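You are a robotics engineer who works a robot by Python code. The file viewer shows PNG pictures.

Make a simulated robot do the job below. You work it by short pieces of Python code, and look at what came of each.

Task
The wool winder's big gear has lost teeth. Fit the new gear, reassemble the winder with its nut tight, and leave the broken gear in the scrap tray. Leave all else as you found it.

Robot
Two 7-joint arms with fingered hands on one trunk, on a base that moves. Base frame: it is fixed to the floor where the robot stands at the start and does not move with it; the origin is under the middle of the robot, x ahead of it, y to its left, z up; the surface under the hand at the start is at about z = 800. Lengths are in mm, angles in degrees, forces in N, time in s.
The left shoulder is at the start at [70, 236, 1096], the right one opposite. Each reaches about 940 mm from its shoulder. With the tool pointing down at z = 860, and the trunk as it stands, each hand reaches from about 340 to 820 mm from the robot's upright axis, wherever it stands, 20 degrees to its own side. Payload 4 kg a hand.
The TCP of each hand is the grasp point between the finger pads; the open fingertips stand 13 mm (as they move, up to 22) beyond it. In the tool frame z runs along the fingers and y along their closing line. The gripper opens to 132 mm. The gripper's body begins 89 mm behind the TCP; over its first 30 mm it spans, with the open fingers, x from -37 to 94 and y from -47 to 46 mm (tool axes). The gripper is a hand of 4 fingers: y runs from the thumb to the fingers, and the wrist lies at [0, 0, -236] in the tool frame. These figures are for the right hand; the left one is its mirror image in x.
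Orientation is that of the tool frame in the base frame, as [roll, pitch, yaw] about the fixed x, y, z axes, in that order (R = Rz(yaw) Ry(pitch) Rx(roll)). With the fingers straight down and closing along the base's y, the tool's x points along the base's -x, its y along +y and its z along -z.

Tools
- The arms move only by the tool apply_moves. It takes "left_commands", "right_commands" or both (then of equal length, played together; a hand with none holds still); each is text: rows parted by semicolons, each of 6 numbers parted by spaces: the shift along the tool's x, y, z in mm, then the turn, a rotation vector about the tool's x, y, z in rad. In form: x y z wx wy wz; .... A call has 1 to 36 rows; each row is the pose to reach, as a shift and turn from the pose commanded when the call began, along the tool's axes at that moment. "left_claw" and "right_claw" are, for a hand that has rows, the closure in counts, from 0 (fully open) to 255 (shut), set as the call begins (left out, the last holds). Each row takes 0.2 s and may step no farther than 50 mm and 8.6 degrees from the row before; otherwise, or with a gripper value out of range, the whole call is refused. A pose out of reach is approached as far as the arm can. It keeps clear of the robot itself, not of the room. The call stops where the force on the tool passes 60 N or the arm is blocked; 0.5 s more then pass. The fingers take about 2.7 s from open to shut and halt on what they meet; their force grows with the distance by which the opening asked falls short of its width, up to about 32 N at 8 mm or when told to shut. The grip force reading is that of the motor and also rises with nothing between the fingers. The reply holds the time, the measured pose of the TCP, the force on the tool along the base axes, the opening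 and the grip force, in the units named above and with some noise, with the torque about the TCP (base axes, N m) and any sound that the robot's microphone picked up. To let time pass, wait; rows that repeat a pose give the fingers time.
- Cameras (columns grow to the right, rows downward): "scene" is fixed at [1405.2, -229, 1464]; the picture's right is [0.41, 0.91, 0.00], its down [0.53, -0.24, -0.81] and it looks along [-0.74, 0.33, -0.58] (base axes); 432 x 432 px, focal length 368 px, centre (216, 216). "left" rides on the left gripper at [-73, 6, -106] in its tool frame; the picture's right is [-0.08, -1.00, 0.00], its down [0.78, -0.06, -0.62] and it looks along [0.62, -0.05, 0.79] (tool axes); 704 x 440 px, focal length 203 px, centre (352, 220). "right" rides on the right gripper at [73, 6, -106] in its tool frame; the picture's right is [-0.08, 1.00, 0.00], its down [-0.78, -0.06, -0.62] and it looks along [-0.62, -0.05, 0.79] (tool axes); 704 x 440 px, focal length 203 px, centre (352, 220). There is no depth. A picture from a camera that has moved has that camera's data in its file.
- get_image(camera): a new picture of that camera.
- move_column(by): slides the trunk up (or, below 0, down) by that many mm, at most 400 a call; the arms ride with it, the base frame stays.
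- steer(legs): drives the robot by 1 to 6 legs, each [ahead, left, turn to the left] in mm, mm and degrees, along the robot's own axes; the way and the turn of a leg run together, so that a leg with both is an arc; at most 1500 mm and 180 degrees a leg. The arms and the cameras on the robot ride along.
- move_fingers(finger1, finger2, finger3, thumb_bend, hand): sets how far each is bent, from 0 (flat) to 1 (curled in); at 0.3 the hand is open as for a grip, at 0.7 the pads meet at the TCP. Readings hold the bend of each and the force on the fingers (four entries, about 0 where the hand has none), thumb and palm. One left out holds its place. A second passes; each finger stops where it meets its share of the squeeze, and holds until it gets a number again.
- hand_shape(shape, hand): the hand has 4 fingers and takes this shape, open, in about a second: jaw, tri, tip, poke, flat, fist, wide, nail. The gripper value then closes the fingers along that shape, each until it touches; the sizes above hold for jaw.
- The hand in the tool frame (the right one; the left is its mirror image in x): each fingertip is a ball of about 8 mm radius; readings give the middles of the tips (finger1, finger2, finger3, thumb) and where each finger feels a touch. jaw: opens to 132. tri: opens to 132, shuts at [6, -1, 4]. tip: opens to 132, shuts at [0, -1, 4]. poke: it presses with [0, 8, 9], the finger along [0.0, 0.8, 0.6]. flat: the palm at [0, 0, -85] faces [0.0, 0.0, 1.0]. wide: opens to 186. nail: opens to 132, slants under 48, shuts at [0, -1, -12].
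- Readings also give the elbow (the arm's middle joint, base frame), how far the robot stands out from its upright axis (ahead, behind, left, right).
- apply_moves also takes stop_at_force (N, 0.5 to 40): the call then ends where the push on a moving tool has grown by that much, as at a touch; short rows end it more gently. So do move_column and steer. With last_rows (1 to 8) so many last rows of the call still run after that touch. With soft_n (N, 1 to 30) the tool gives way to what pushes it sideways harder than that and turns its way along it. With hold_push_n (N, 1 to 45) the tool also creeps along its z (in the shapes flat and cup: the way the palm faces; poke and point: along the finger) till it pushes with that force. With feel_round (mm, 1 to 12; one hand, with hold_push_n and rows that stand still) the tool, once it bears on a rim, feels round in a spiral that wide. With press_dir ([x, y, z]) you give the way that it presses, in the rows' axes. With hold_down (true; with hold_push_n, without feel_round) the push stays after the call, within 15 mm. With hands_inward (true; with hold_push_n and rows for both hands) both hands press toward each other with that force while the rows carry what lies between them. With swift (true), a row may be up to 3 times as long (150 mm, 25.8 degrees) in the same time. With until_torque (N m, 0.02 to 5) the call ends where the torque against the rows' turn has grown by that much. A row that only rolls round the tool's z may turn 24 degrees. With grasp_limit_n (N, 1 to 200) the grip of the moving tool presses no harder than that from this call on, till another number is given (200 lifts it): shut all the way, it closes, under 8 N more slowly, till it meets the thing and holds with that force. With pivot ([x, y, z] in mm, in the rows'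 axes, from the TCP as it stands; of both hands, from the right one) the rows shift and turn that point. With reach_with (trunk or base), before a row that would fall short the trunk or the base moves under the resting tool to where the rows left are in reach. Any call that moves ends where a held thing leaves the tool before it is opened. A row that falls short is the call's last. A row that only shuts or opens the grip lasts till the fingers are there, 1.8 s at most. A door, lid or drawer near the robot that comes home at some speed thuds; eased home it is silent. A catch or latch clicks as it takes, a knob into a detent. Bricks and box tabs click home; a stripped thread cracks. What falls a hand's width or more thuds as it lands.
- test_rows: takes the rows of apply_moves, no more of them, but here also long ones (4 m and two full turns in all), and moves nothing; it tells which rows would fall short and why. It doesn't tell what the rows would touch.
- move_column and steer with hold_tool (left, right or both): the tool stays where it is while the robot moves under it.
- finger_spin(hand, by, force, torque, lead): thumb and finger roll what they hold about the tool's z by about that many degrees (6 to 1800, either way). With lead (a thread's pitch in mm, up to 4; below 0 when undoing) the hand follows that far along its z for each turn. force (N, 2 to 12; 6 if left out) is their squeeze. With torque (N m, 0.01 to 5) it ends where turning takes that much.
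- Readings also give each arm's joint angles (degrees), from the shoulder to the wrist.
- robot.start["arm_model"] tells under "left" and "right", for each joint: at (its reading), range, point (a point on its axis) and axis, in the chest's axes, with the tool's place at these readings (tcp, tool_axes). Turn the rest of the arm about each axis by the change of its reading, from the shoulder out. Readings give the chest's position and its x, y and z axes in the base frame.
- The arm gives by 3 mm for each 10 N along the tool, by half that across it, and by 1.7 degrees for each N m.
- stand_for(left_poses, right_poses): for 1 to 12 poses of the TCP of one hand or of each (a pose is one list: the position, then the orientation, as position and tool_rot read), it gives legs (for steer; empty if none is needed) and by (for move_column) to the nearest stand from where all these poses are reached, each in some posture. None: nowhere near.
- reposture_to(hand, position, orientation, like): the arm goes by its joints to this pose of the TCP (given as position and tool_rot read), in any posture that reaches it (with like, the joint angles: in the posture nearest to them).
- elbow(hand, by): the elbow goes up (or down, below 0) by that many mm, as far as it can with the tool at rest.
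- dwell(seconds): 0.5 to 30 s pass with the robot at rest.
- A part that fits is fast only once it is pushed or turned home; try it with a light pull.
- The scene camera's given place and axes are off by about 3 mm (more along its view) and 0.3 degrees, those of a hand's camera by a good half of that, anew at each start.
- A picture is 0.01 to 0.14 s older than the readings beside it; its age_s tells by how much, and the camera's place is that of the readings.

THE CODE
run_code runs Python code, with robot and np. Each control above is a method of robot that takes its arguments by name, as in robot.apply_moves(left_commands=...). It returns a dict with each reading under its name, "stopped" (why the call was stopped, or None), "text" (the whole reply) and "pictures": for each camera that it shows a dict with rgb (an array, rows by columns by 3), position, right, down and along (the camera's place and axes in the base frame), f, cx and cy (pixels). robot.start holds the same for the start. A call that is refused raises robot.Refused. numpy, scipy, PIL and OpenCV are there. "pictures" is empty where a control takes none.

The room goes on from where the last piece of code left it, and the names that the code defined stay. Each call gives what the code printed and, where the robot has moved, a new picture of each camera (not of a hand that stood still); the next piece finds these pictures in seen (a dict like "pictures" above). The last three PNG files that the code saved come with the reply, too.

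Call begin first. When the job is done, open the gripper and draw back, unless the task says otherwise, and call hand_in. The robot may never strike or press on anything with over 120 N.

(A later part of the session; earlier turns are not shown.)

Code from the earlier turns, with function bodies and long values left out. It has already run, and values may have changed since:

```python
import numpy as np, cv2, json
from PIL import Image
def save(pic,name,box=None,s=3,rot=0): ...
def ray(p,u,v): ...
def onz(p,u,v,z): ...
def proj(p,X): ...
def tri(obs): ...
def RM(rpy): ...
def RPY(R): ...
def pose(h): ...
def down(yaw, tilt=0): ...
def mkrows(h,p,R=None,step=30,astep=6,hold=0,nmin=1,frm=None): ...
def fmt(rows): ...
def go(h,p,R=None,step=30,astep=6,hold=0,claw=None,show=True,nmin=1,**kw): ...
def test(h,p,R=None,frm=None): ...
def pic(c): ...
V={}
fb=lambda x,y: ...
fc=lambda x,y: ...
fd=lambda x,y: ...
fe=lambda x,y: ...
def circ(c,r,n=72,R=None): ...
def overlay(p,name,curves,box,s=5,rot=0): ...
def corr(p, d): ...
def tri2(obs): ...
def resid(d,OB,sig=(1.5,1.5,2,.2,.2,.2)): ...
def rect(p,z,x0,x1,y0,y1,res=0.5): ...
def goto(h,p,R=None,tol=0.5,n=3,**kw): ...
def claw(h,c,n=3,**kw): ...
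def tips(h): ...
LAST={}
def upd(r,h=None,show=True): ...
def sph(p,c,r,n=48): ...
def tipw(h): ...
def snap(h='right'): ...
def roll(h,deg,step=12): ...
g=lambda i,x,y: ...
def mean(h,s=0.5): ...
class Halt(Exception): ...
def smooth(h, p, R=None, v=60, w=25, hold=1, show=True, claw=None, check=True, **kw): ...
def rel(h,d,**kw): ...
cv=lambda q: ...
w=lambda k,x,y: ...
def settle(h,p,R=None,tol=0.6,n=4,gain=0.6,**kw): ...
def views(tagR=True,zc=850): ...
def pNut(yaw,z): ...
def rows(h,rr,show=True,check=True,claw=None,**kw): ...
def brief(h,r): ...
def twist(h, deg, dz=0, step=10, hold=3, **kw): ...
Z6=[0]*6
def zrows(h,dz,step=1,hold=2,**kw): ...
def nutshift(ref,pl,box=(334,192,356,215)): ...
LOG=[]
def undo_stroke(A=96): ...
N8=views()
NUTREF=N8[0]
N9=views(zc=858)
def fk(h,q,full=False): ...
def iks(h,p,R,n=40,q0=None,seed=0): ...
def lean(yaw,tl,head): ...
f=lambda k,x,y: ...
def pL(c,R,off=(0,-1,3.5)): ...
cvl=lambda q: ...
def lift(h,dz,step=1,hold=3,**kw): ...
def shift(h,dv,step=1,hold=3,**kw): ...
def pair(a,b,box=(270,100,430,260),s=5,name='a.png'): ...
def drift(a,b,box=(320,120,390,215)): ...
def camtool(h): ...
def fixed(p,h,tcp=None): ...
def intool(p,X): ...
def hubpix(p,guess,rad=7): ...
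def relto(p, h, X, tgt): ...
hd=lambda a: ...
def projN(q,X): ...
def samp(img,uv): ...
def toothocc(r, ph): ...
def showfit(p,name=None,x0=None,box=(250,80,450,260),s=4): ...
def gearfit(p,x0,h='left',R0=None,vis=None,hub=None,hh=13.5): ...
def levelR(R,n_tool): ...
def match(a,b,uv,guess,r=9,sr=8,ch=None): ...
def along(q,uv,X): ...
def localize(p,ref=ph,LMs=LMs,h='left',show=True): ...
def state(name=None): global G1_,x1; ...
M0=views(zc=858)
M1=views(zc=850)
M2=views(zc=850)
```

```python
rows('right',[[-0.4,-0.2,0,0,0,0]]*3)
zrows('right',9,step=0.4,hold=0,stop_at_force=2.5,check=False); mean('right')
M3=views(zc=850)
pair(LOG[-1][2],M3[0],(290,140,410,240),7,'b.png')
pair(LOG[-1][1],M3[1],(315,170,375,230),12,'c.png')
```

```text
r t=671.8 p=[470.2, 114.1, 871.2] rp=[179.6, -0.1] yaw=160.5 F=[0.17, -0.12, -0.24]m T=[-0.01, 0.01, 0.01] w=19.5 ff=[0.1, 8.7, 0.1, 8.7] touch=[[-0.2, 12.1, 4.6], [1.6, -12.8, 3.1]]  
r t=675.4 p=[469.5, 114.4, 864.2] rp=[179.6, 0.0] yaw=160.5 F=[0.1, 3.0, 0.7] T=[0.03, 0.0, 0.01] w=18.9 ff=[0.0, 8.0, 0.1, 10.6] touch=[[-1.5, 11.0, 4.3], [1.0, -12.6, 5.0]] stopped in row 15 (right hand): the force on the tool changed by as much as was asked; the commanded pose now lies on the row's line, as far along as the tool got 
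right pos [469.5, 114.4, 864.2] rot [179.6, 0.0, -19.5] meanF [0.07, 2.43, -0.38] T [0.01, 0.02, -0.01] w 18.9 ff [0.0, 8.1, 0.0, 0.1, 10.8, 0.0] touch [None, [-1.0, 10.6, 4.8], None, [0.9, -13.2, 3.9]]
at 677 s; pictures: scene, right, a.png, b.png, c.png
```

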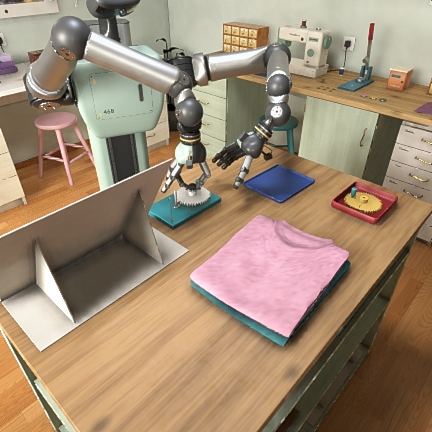

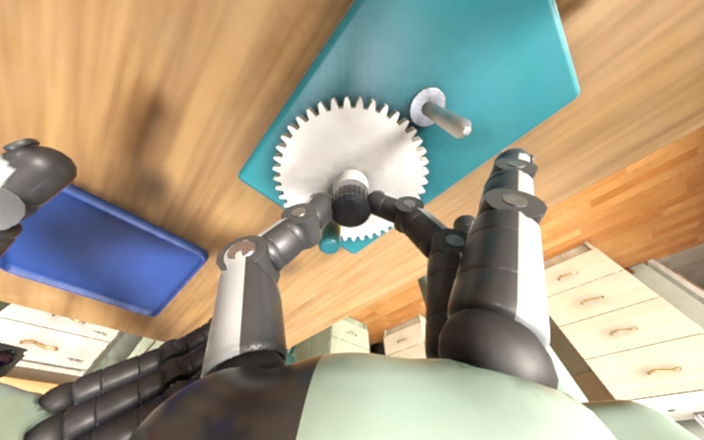

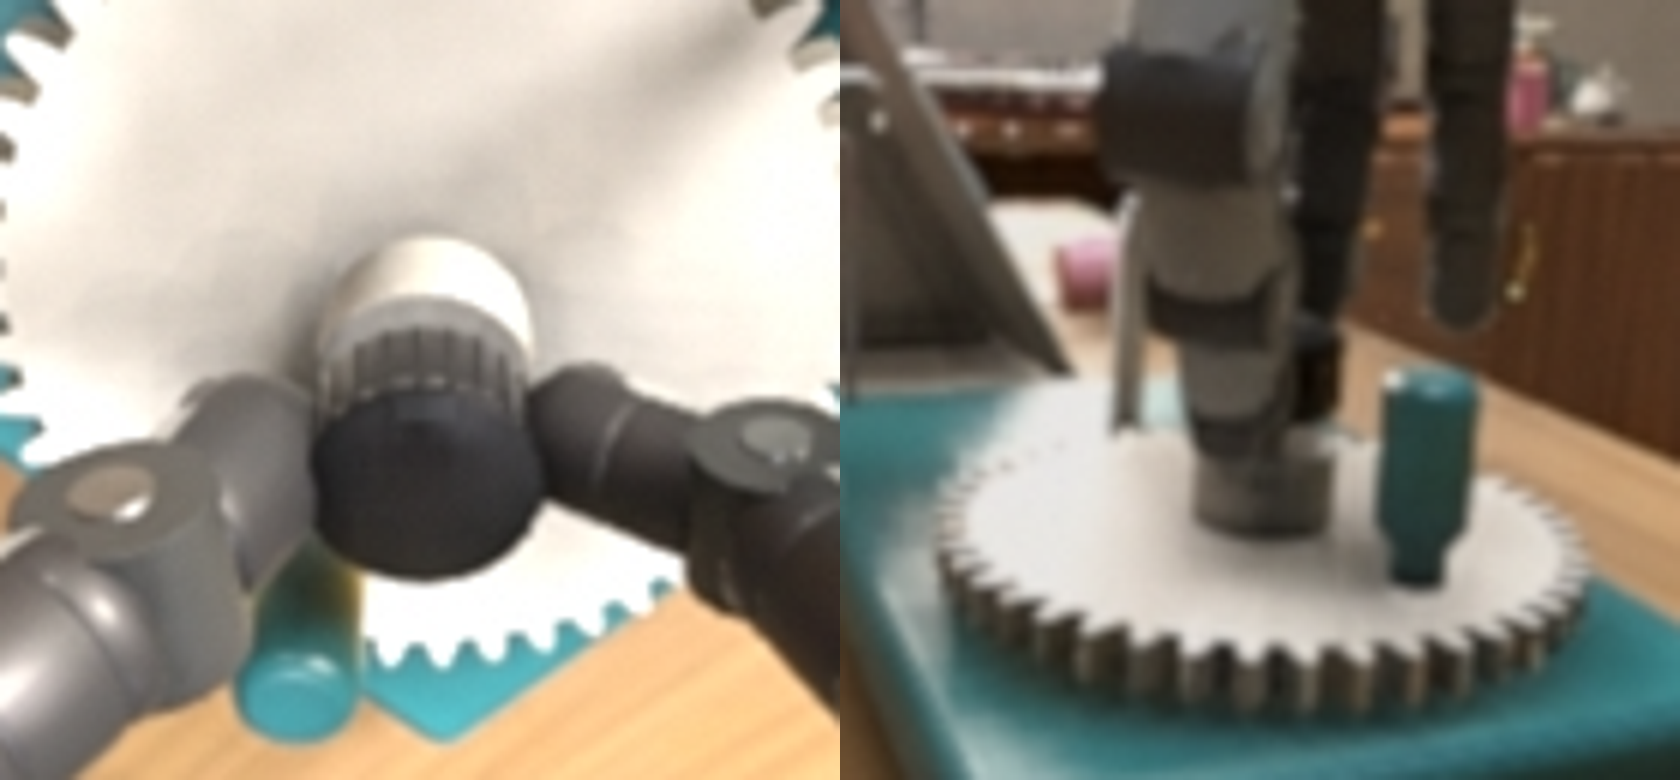

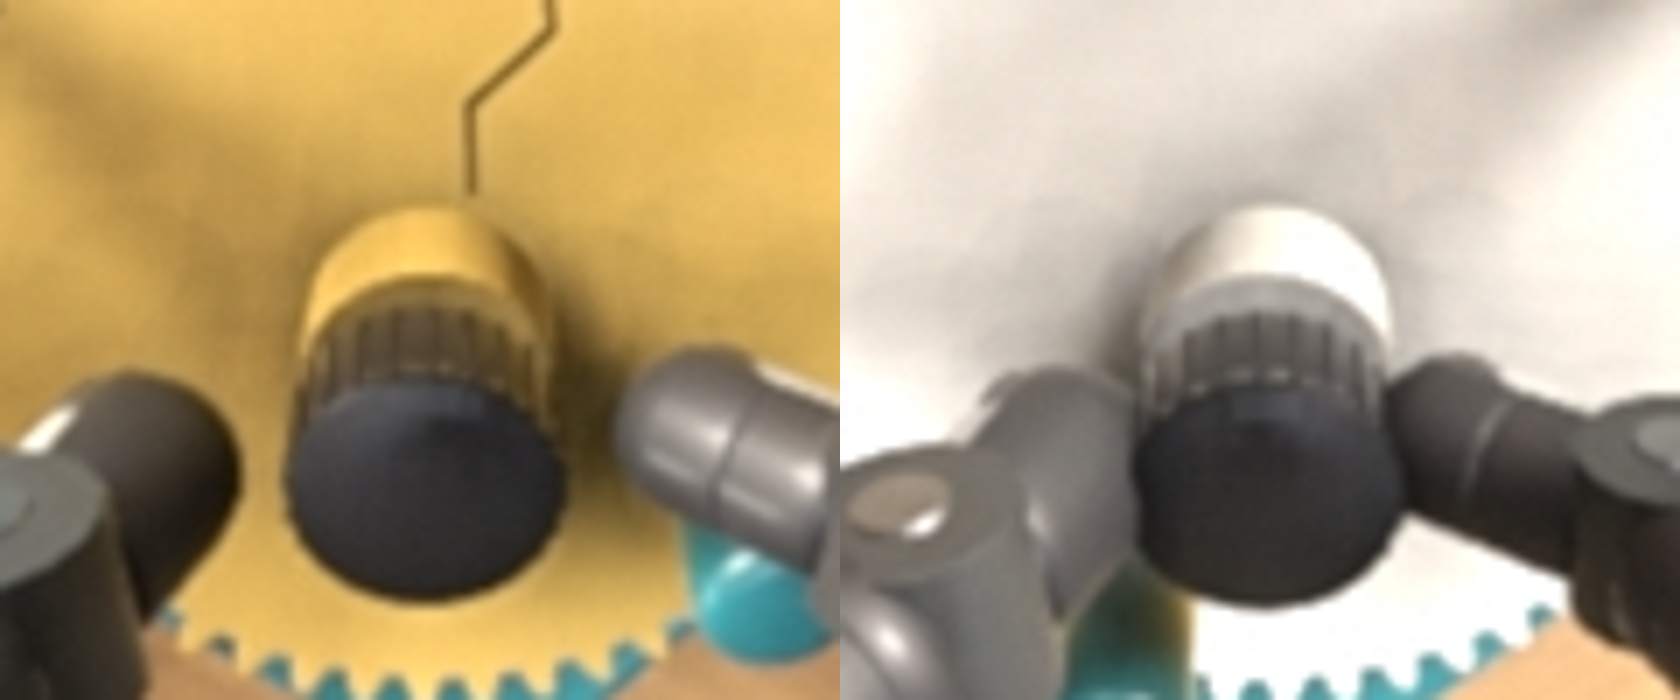

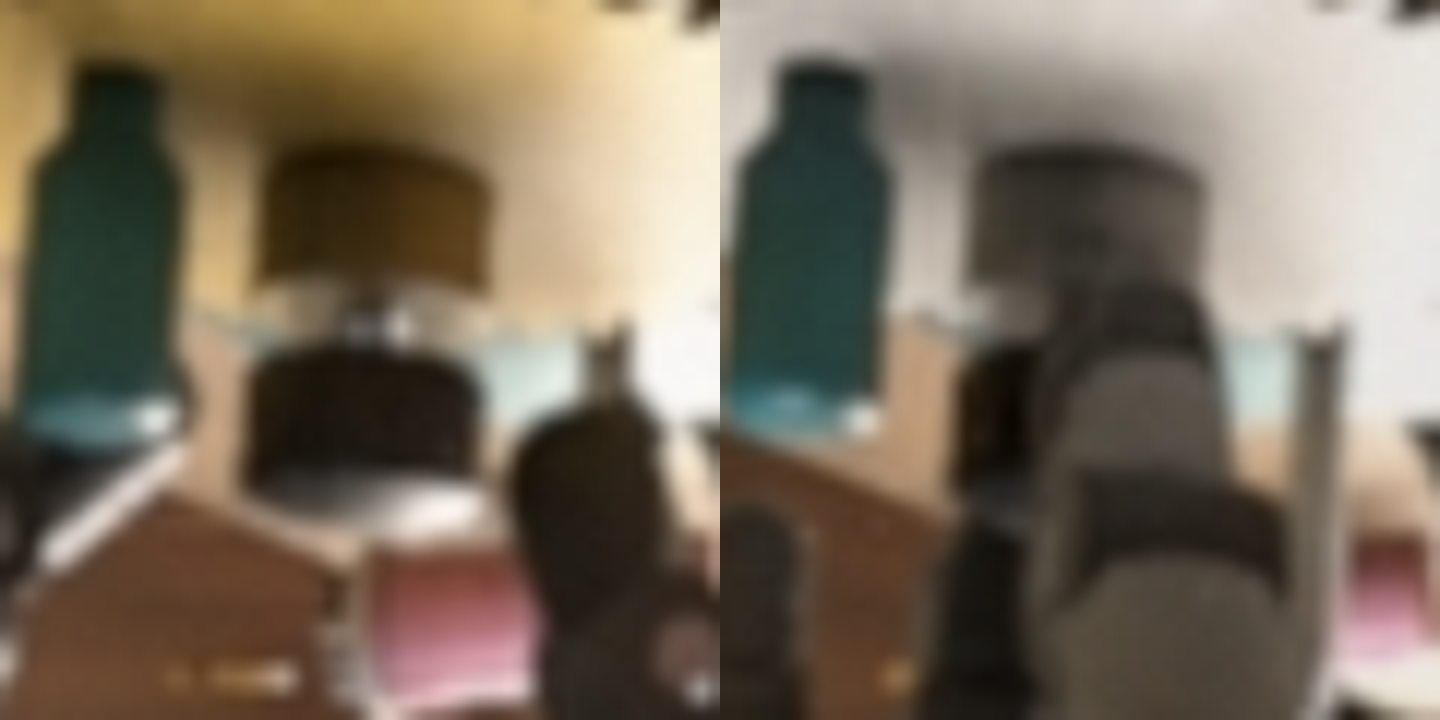

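```python
shift('right',[0.1,0.6,0])
zrows('right',0.8,step=0.4,hold=3)
r=twist('right',48,0.15,step=6,until_torque=0.15,check=False)
r=twist('right',48,0.15,step=6,until_torque=0.15,check=False)
r=zrows('right',-2.5,hold=3)
M4=views()
```

```text
r t=677.8 p=[469.7, 114.5, 864.2] rp=[179.6, 0.0] yaw=160.5 F=[-1.13, 1.21, -0.64]m T=[0.04, -0.02, -0.01] w=18.9 ff=[0.0, 8.9, 0.0, 9.5] touch=[[-1.3, 11.2, 3.8], [0.7, -12.9, 4.2]]  
r t=678.9 p=[469.9, 114.7, 864.1] rp=[179.7, 0.1] yaw=160.5 F=[-1.47, 0.12, 0.28]m T=[-0.01, 0.0, 0.01] w=18.8 ff=[0.1, 8.8, 0.1, 8.9] touch=[[-1.5, 11.4, 5.2], [0.8, -12.4, 2.2]]  
r t=681.2 p=[469.3, 114.9, 864.1] rp=[179.8, -0.2] yaw=112.8 F=[-0.94, -2.72, -0.96]m T=[-0.07, 0.07, 0.03] w=18.4 ff=[0.0, 10.1, 0.0, 7.9] touch=[[-1.2, 12.4, 5.0], [0.8, -12.3, 2.9]]  
r t=683.5 p=[470.1, 114.8, 863.6] rp=[-179.9, -0.5] yaw=64.6 F=[-2.69, -3.5, 0.14]m T=[0.01, 0.03, 0.02] w=19.8 ff=[0.0, 10.3, 0.1, 8.9] touch=[[-0.9, 12.4, 4.1], [1.0, -11.6, 2.8]]  
r t=684.8 p=[468.6, 115.0, 863.9] rp=[-179.9, -0.5] yaw=64.5 F=[-1.13, -4.02, -4.23]m T=[0.01, 0.07, 0.01] w=19.5 ff=[0.1, 8.9, 0.1, 9.7] touch=[[-1.3, 12.0, 4.2], [0.4, -12.3, 2.8]]
at 686 s; pictures: scene, right, a.png
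```

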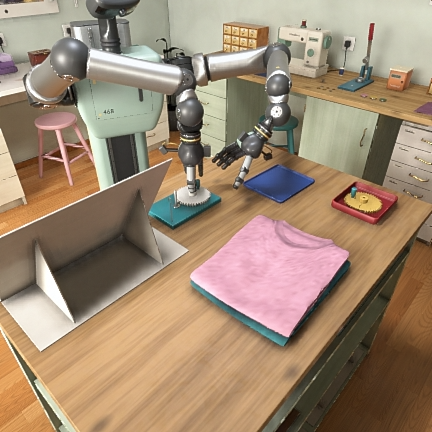

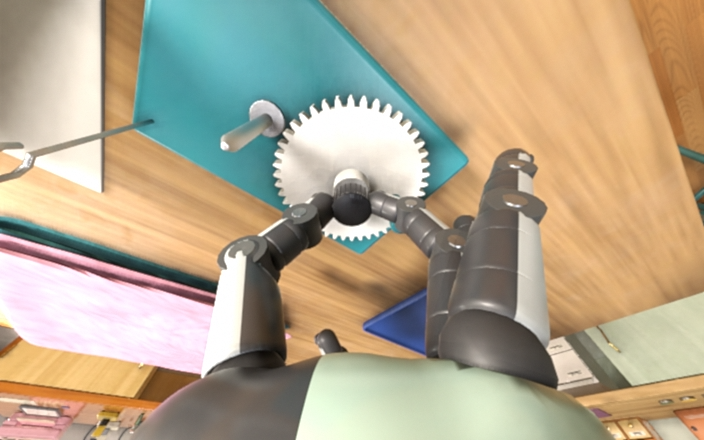

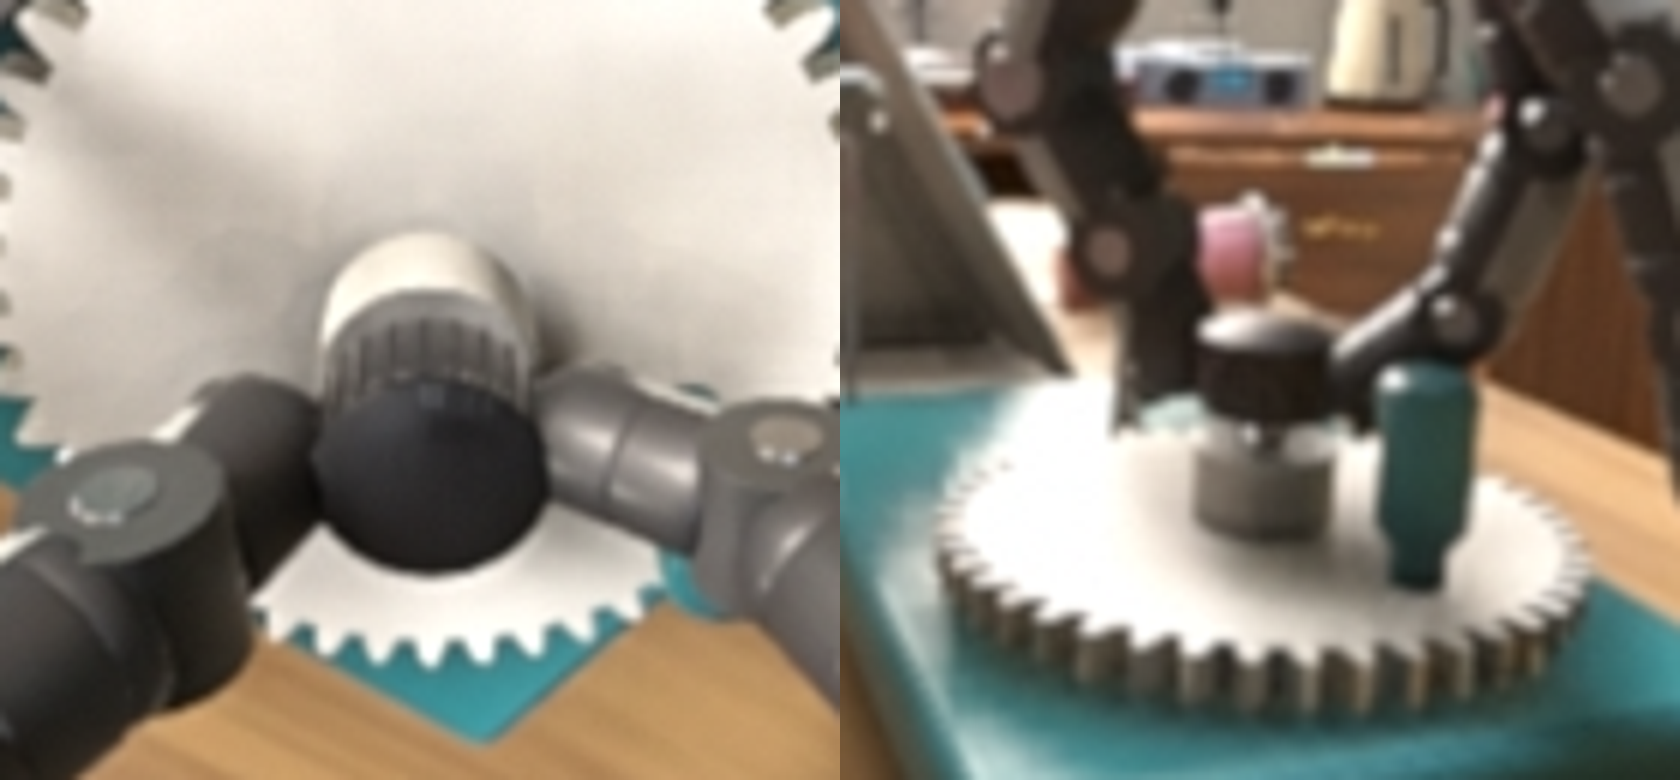

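```python
zrows('right',2.5,hold=1,show=False)
rows('right',[Z6]*4,claw=190,show=False)
shift('right',[-0.4,-0.6,-0.3],show=False)
tot=[96]; LOG2=[]
def do_stroke(A=96,lim=9,ut=0.12):
    twist('right',-A,0,step=12,hold=2,show=False)
    rows('right',[Z6]*6,claw=255,grasp_limit_n=lim,show=False)
    y0=(RPY(pose('right')[1])[2]+180)%360
    r=twist('right',A,0.33,step=7,until_torque=ut,check=False)
    y1=(RPY(pose('right')[1])[2]+180)%360; tot[0]+=y0-y1
    if r.get('stopped') or r['right_torque'][2]>0.1: return True
    rows('right',[Z6]*4,claw=190,show=False)
    LOG2.append((tot[0],snap('left')))
    return False
for i in range(7):
    if do_stroke(): break
print(tot)
ims=[np.array(Image.fromarray(p['rgb']).crop((325,175,365,220)).resize((240,270),Image.BICUBIC).rotate(180)) for p in [l[1] for l in LOG2[-7:]]]
Image.fromarray(np.hstack(ims)).save('b.png')
M5=views()
```

```text
r t=698.4 p=[467.9, 115.3, 862.8] rp=[-179.9, -0.4] yaw=64.6 F=[-2.82, -2.78, 1.9]m T=[-0.01, 0.06, 0.04] w=19.1 ff=[0.0, 9.2, 0.0, 7.9] touch=[[-0.1, 10.7, 5.4], [-0.3, -12.7, 2.3]]  
r t=709.5 p=[468.1, 116.1, 862.0] rp=[180.0, -0.2] yaw=64.7 F=[-4.21, -3.08, 0.16]m T=[-0.02, 0.03, 0.03] w=18.2 ff=[0.1, 9.9, 0.0, 7.4] touch=[[-0.2, 12.0, 5.1], [0.6, -11.9, 1.6]]  
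r t=721.0 p=[467.7, 114.7, 862.0] rp=[-179.9, 0.1] yaw=64.4 F=[-2.96, -2.02, 0.0]m T=[0.01, 0.04, -0.02] w=17.6 ff=[0.1, 8.8, 0.1, 7.7] touch=[[0.7, 12.0, 5.8], [0.4, -11.7, 2.2]]  
r t=731.6 p=[468.2, 114.1, 861.6] rp=[179.9, -0.2] yaw=64.4 F=[-3.06, -3.76, 0.51]m T=[-0.01, 0.08, 0.05] w=17.3 ff=[0.0, 9.1, 0.0, 9.2] touch=[[1.0, 12.3, 6.0], [-1.3, -12.8, 2.0]]  
r t=743.4 p=[468.9, 115.2, 861.1] rp=[-179.7, -0.2] yaw=64.7 F=[-1.22, -1.4, 0.03]m T=[0.0, 0.02, 0.04] w=19.7 ff=[0.0, 6.8, 0.1, 6.4] touch=[[-0.3, 12.4, 5.6], [0.3, -10.4, 3.4]]  
r t=754.0 p=[468.9, 116.1, 861.2] rp=[-179.9, 0.0] yaw=64.6 F=[-2.12, -3.51, 0.03]m T=[0.02, 0.04, 0.02] w=20.1 ff=[0.1, 8.3, 0.1, 8.3] touch=[[1.0, 11.8, 5.4], [-0.5, -12.2, 3.0]]  
r t=765.6 p=[469.5, 115.6, 860.5] rp=[179.9, 0.1] yaw=64.5 F=[-1.69, -2.08, -0.03]m T=[-0.01, 0.04, 0.01] w=19.8 ff=[0.1, 7.4, 0.1, 7.3] touch=[[-0.2, 12.1, 5.1], [0.1, -10.6, 1.8]]  
[np.float64(768.4999999999999)]
at 769 s; pictures: scene, right, b.png, a.png
```

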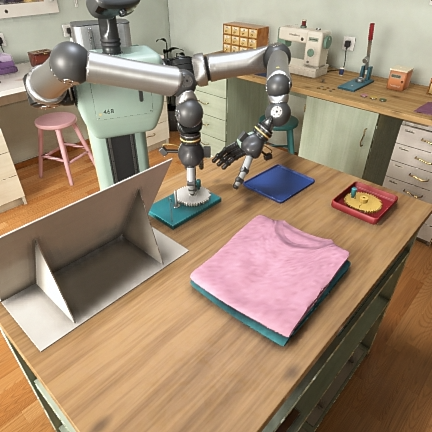

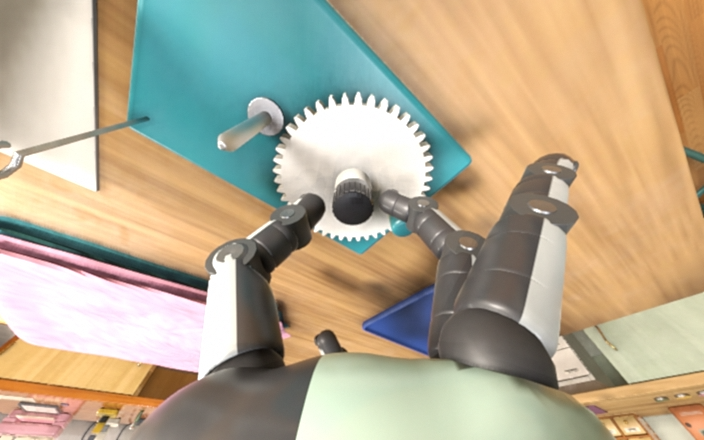

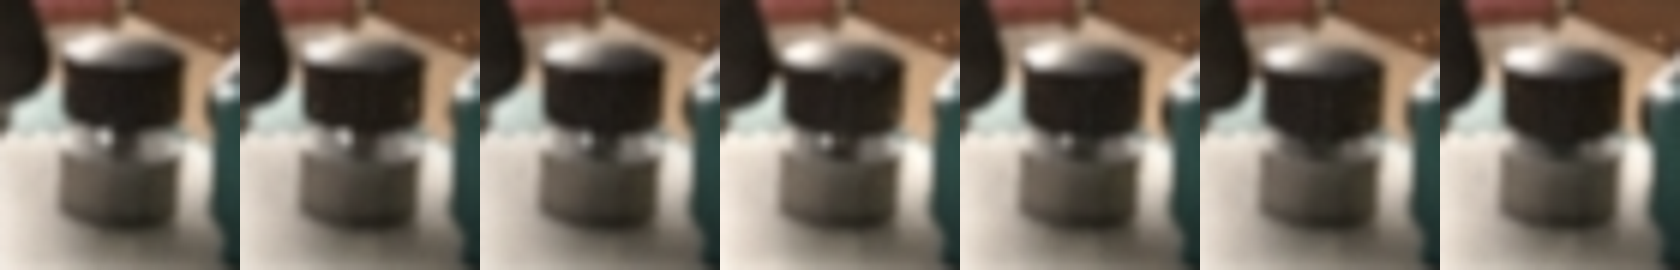

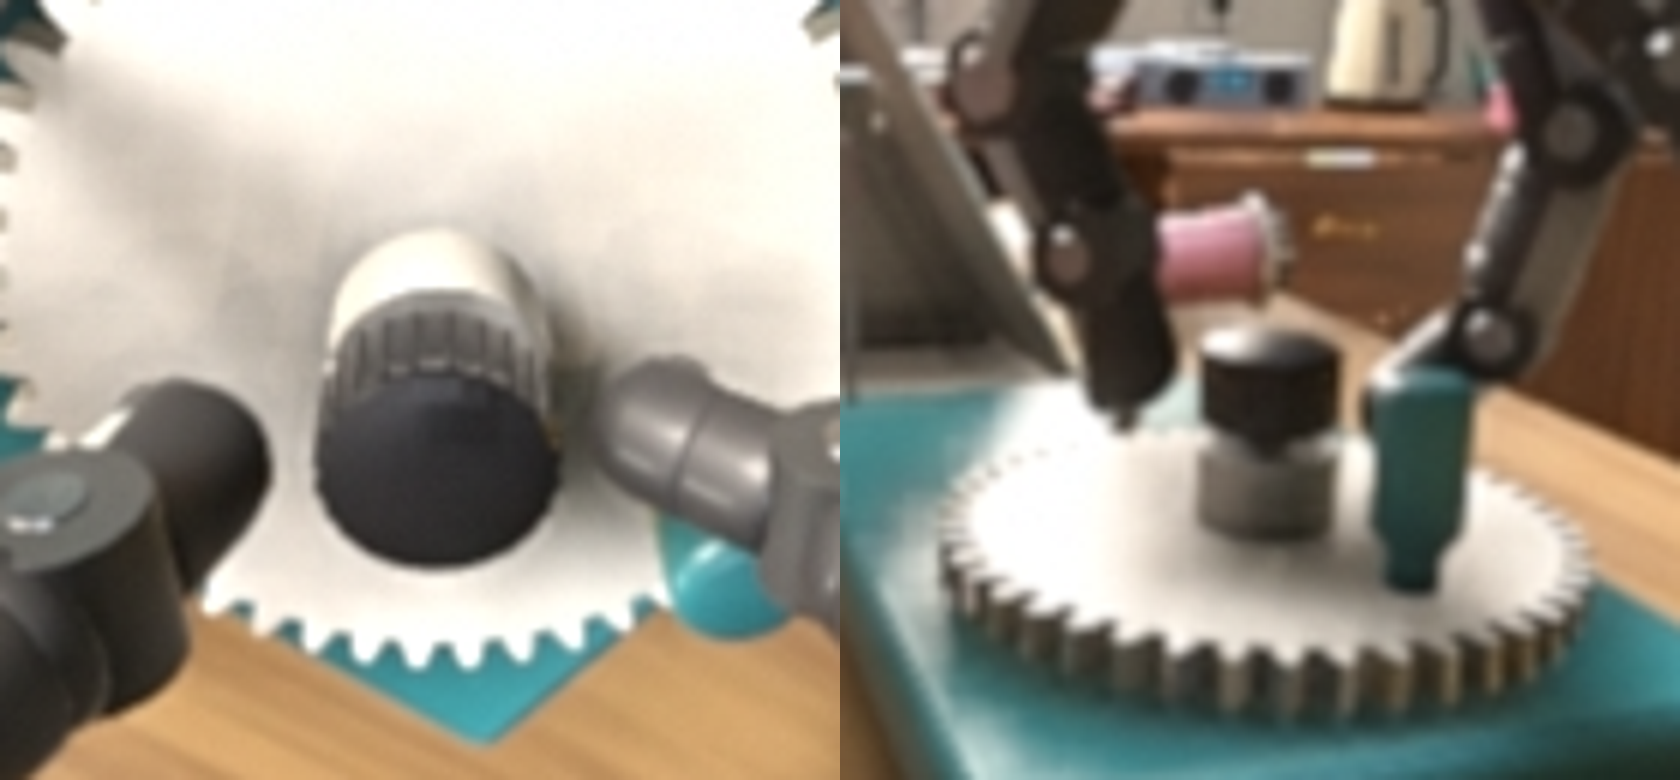

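```python
shift('right',[-0.3,-0.5,0],show=False)
hit=False
for i in range(10):
    if do_stroke(): hit=True; break
print(tot,hit)
ims=[np.array(Image.fromarray(p['rgb']).crop((325,175,365,220)).resize((240,270),Image.BICUBIC).rotate(180)) for p in [l[1] for l in LOG2[-7:]]]
Image.fromarray(np.hstack(ims)).save('b.png')
M6=views()
```

```text
r t=778.1 p=[469.2, 116.0, 859.3] rp=[-180.0, -0.1] yaw=64.6 F=[-2.46, -0.27, 0.16]m T=[-0.01, 0.05, 0.04] w=19.7 ff=[0.1, 9.0, 0.0, 7.2] touch=[[-0.2, 11.8, 5.2], [0.7, -12.1, 1.9]]  
r t=789.0 p=[469.2, 115.8, 861.9] rp=[-179.7, -0.1] yaw=64.6 F=[-2.4, -0.98, 0.0]m T=[0.01, 0.07, 0.03] w=20.0 ff=[0.1, 9.1, 0.0, 7.8] touch=[[0.6, 11.4, 5.4], [0.4, -12.7, 0.5]]  
r t=799.8 p=[469.1, 115.0, 859.8] rp=[-180.0, -0.3] yaw=64.6 F=[-2.43, -0.84, 0.38]m T=[0.04, 0.06, 0.03] w=19.0 ff=[0.0, 8.3, 0.0, 7.1] touch=[[1.3, 12.3, 4.7], [-0.9, -13.3, 3.0]]  
r t=810.5 p=[468.4, 115.0, 859.5] rp=[-179.9, 0.1] yaw=64.9 F=[-2.45, -0.55, -0.05]m T=[0.01, 0.05, 0.02] w=19.2 ff=[0.0, 7.4, 0.0, 5.8] touch=[[1.8, 12.1, 5.4], [-0.3, -12.4, 2.0]]  
r t=821.5 p=[469.6, 115.5, 859.4] rp=[-179.8, -0.1] yaw=64.7 F=[-2.31, -0.67, -0.19]m T=[-0.02, 0.03, 0.04] w=20.3 ff=[0.0, 8.2, 0.0, 6.4] touch=[[-0.1, 12.3, 4.7], [0.3, -11.8, 0.2]]  
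r t=832.1 p=[467.4, 115.2, 858.9] rp=[179.9, -0.3] yaw=64.7 F=[-3.04, -2.67, 0.25]m T=[0.0, 0.09, 0.05] w=20.9 ff=[0.1, 7.7, 0.1, 7.0] touch=[[1.5, 10.5, 5.0], [-0.4, -12.9, 0.7]]  
r t=843.1 p=[467.9, 114.6, 858.5] rp=[-179.9, -0.4] yaw=64.7 F=[-1.96, 0.61, 0.12]m T=[0.0, 0.06, 0.03] w=19.5 ff=[0.1, 4.8, 0.1, 3.3] touch=[[1.0, 12.1, 4.5], [-0.2, -12.0, 2.2]]  
r t=853.1 p=[468.2, 114.8, 859.6] rp=[-180.0, -0.2] yaw=91.2 F=[-1.0, -1.4, -0.4] T=[-0.03, 0.01, 0.09] w=18.0 ff=[0.1, 8.9, 0.0, 8.9] touch=[[0.4, 11.7, 4.6], [-0.3, -12.9, 2.0]] stopped in row 11 (right hand): the torque grew by the amount asked; the commanded pose is now the measured one 
[np.float64(1510.0999999999997)] True
at 854 s; pictures: scene, right, b.png, a.png
```

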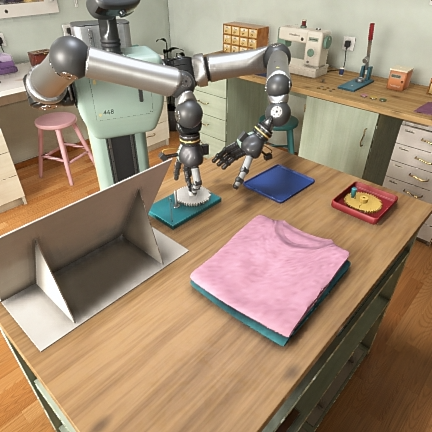

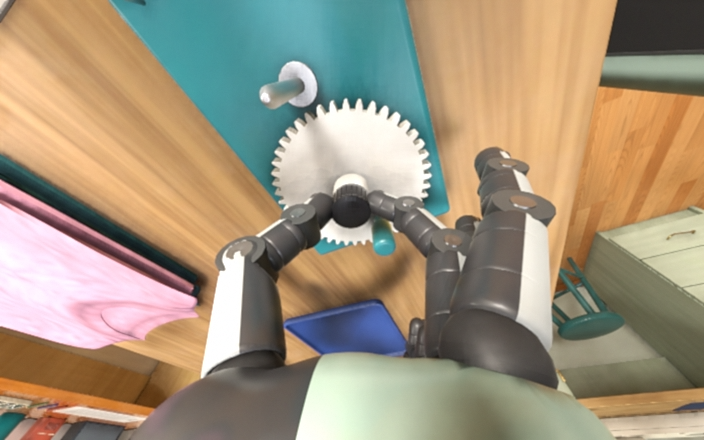

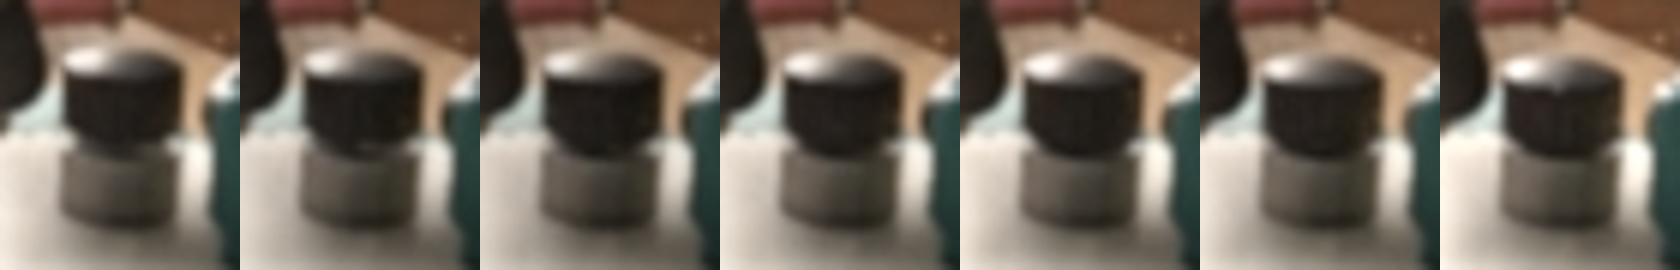

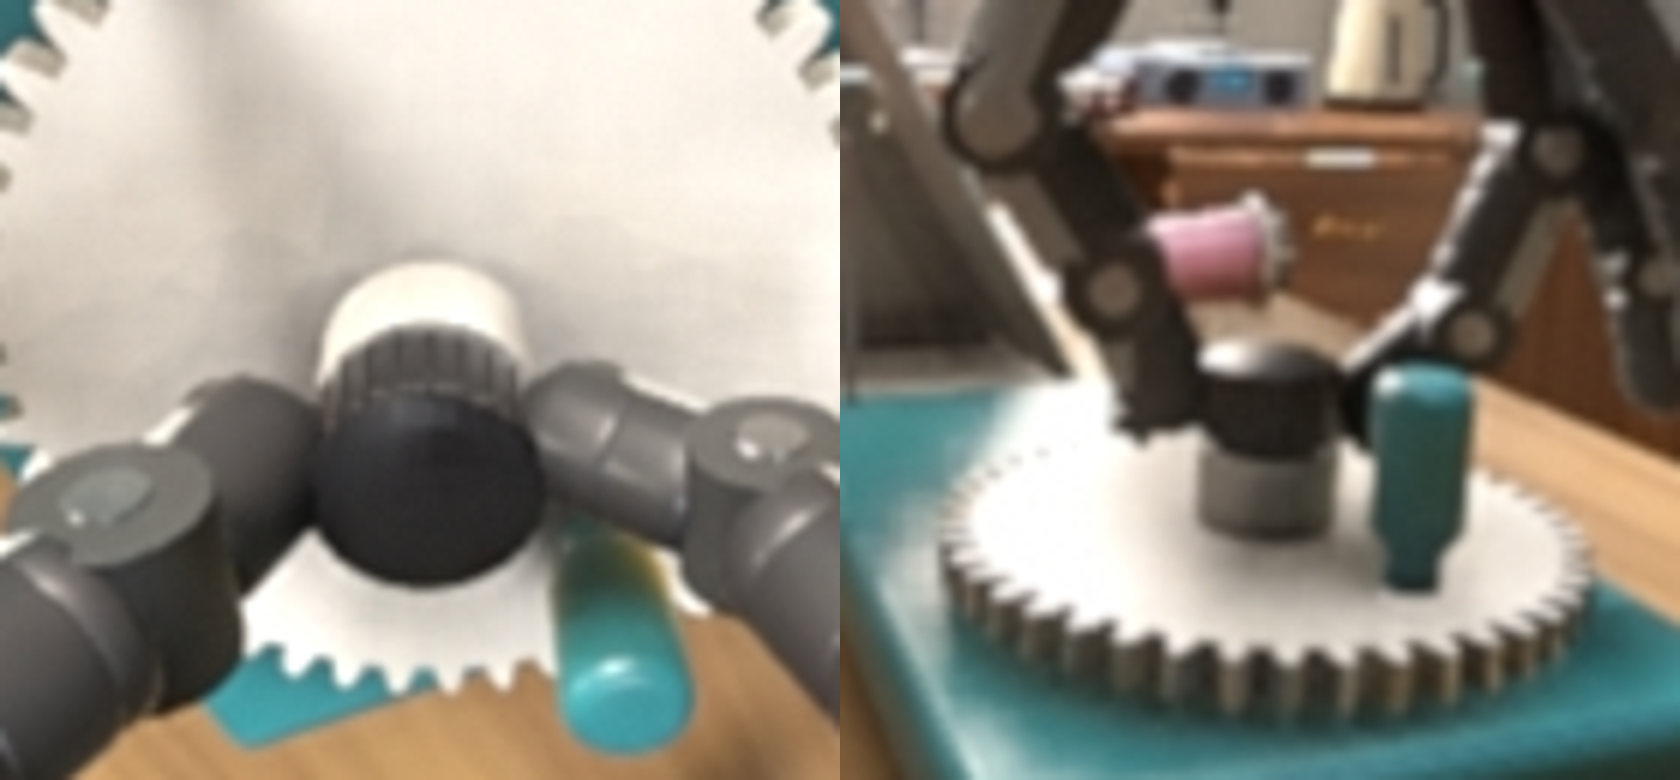

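```python
rows('right',[Z6]*4,claw=190,show=False)
twist('right',-50,0,step=10,hold=2)
M7=views(); pair(V['r'],M7[0],(290,140,410,250),7,'b.png')
print(np.mean([snap('right')['tcp'][0] for i in range(2)],0))
```

```text
r t=857.9 p=[470.4, 113.1, 859.5] rp=[-179.8, -0.2] yaw=140.8 F=[0.43, 0.03, 0.1]m T=[0.01, 0.03, 0.02] w=32.8 ff=[0.1, 0.1, 0.0, 0.0] touch=[]  
[470.4  113.25 859.5 ]
at 860 s; pictures: scene, right, a.png, b.png
```

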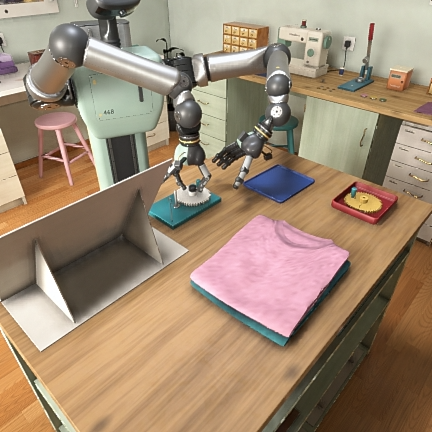

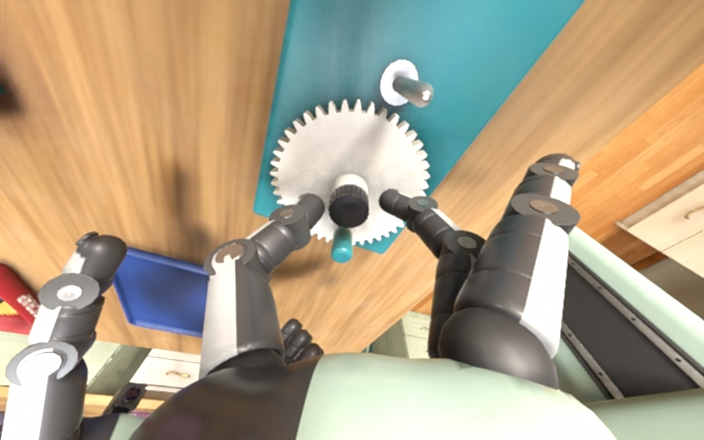

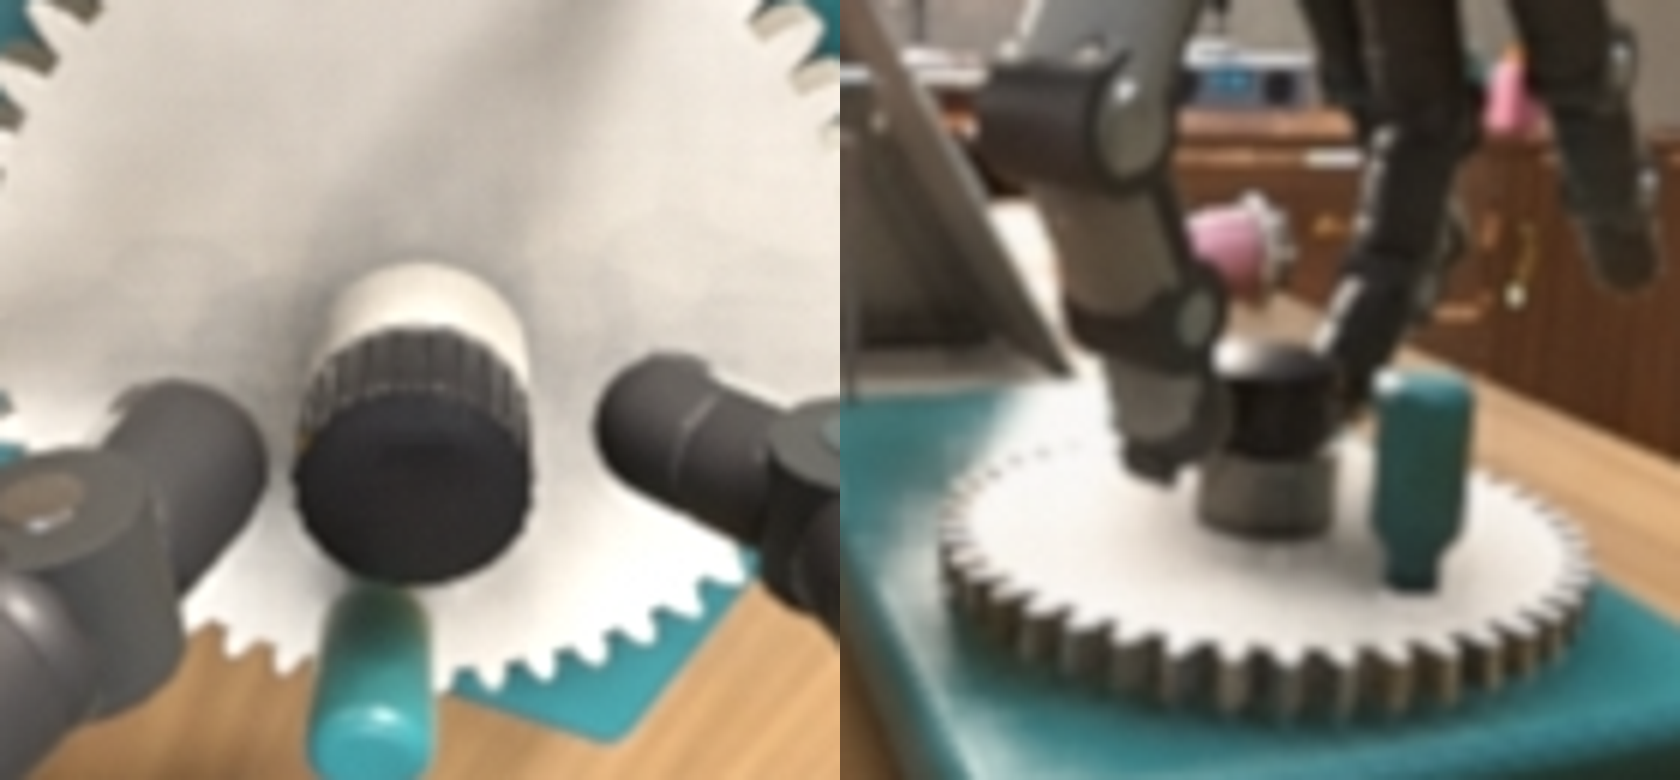

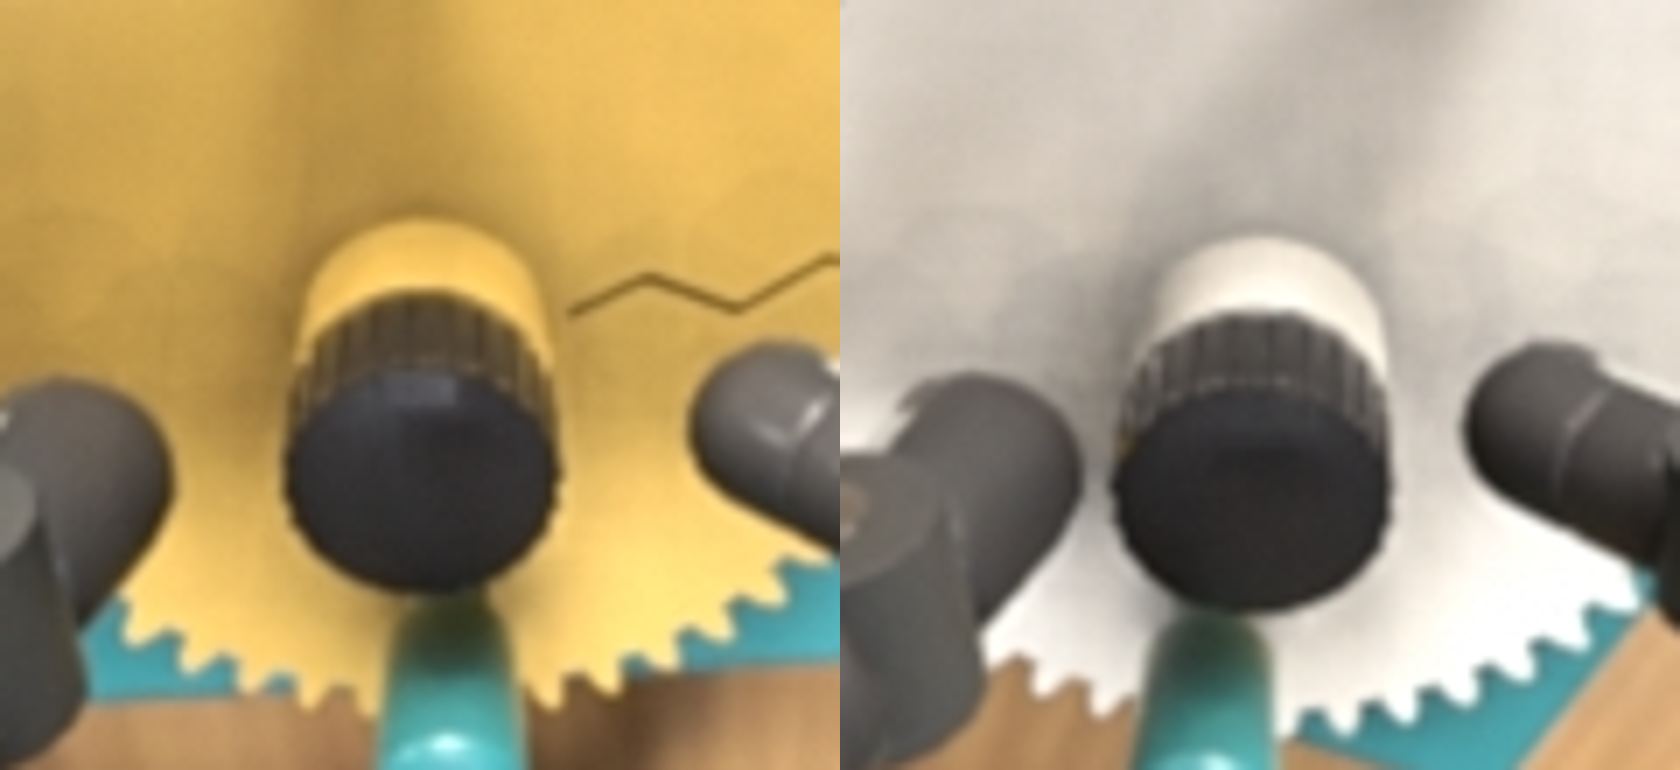

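```python
rows('right',[[-0.9,-1.4,0,0,0,0]]*3)
rows('right',[Z6]*8,claw=255,grasp_limit_n=20); rows('right',[Z6]*4)
def tq(h='right',n=5):
    T=[];F=[]
    for i in range(n):
        r=upd(robot.dwell(seconds=0.5),h,False); T.append(r[h+'_torque']); F.append(r[h+'_mean force'])
        if 'heard' in r['text']: print([l for l in r['text'].split('\n') if 'heard' in l])
    return np.mean(T,0).round(3),np.mean(F,0).round(1)
print(tq()); TP=[snap('right')]; base0=snap('left')
for i in range(8):
    twist('right',4,0.014,step=2,hold=2); T,F=tq(n=4); print('   T',T.tolist(),F); TP.append(snap('right'))
    if T[2]>0.24: break
ims=[np.array(Image.fromarray(p['rgb']).crop((322,168,382,232)).resize((330,352),Image.BICUBIC)) for p in TP[::2]]
Image.fromarray(np.hstack(ims)).save('b.png')
pair(base0,snap('left'),(255,110,435,240),4.5,'c.png')
```

```text
r t=860.6 p=[470.1, 115.1, 859.2] rp=[-179.8, -0.2] yaw=140.6 F=[-0.2, -0.01, -0.25]m T=[0.02, -0.02, 0.02] w=32.8 ff=[0.1, 0.0, 0.1, 0.1] touch=[]  
r t=863.3 p=[469.8, 115.8, 857.4] rp=[-179.9, -0.2] yaw=140.6 F=[-1.12, -0.27, 0.11]m T=[-0.06, 0.09, -0.05] w=17.4 ff=[0.0, 19.3, 0.0, 18.1] touch=[[-0.8, 10.8, 5.4], [-0.2, -13.3, 2.2]]  
r t=864.2 p=[469.9, 115.8, 857.4] rp=[-179.9, -0.2] yaw=140.6 F=[-1.95, -0.09, -0.06]m T=[0.0, 0.08, -0.01] w=17.4 ff=[0.0, 19.4, 0.0, 18.1] touch=[[0.8, 11.2, 4.6], [-0.1, -12.9, 2.1]]  
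(array([-0.04,  0.05, -0.02]), array([-1.9, -0.2, -0.2]))
r t=869.0 p=[469.6, 115.9, 857.5] rp=[179.8, -0.2] yaw=137.0 F=[0.32, -0.41, -0.21]m T=[-0.05, 0.0, 0.11] w=17.3 ff=[0.0, 18.6, 0.0, 18.6] touch=[[-0.6, 11.0, 4.9], [0.3, -12.7, 1.9]]  
   T [-0.055, 0.04, 0.098] [ 0.4 -1.2  0. ]
r t=872.4 p=[469.4, 116.1, 857.6] rp=[-180.0, -0.6] yaw=133.1 F=[1.14, -2.09, -0.21]m T=[-0.1, 0.04, 0.17] w=17.3 ff=[0.1, 18.9, 0.1, 18.8] touch=[[0.2, 11.2, 5.1], [0.4, -12.9, 2.2]]  
   T [-0.075, 0.028, 0.158] [ 1.2 -1.6 -0.4]
r t=875.8 p=[469.4, 116.1, 857.6] rp=[-180.0, -0.4] yaw=129.1 F=[1.0, -2.39, -0.38]m T=[-0.04, -0.04, 0.17] w=17.3 ff=[0.1, 19.1, 0.0, 18.8] touch=[[-0.2, 11.5, 5.4], [0.7, -13.0, 2.0]]  
   T [-0.073, 0.04, 0.212] [ 1.  -1.9 -0.7]
r t=879.2 p=[469.4, 116.3, 857.8] rp=[179.8, -0.4] yaw=125.0 F=[0.78, -3.21, -2.35]m T=[-0.1, 0.05, 0.24] w=17.0 ff=[0.1, 19.7, 0.0, 18.5] touch=[[-0.4, 11.1, 4.9], [-0.7, -13.3, 1.3]]  
   T [-0.05, 0.042, 0.228] [ 0.6 -3.4 -2.2]
r t=882.6 p=[468.8, 116.6, 858.5] rp=[179.8, -0.5] yaw=121.2 F=[0.65, -3.92, -0.4]m T=[-0.05, 0.03, 0.25] w=17.0 ff=[0.1, 20.4, 0.0, 18.8] touch=[[-0.1, 11.5, 4.6], [0.4, -11.8, 2.7]]  
   T [-0.08, 0.032, 0.262] [ 0.2 -3.6 -0.6]
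at 886 s; pictures: scene, right, b.png, c.png
```

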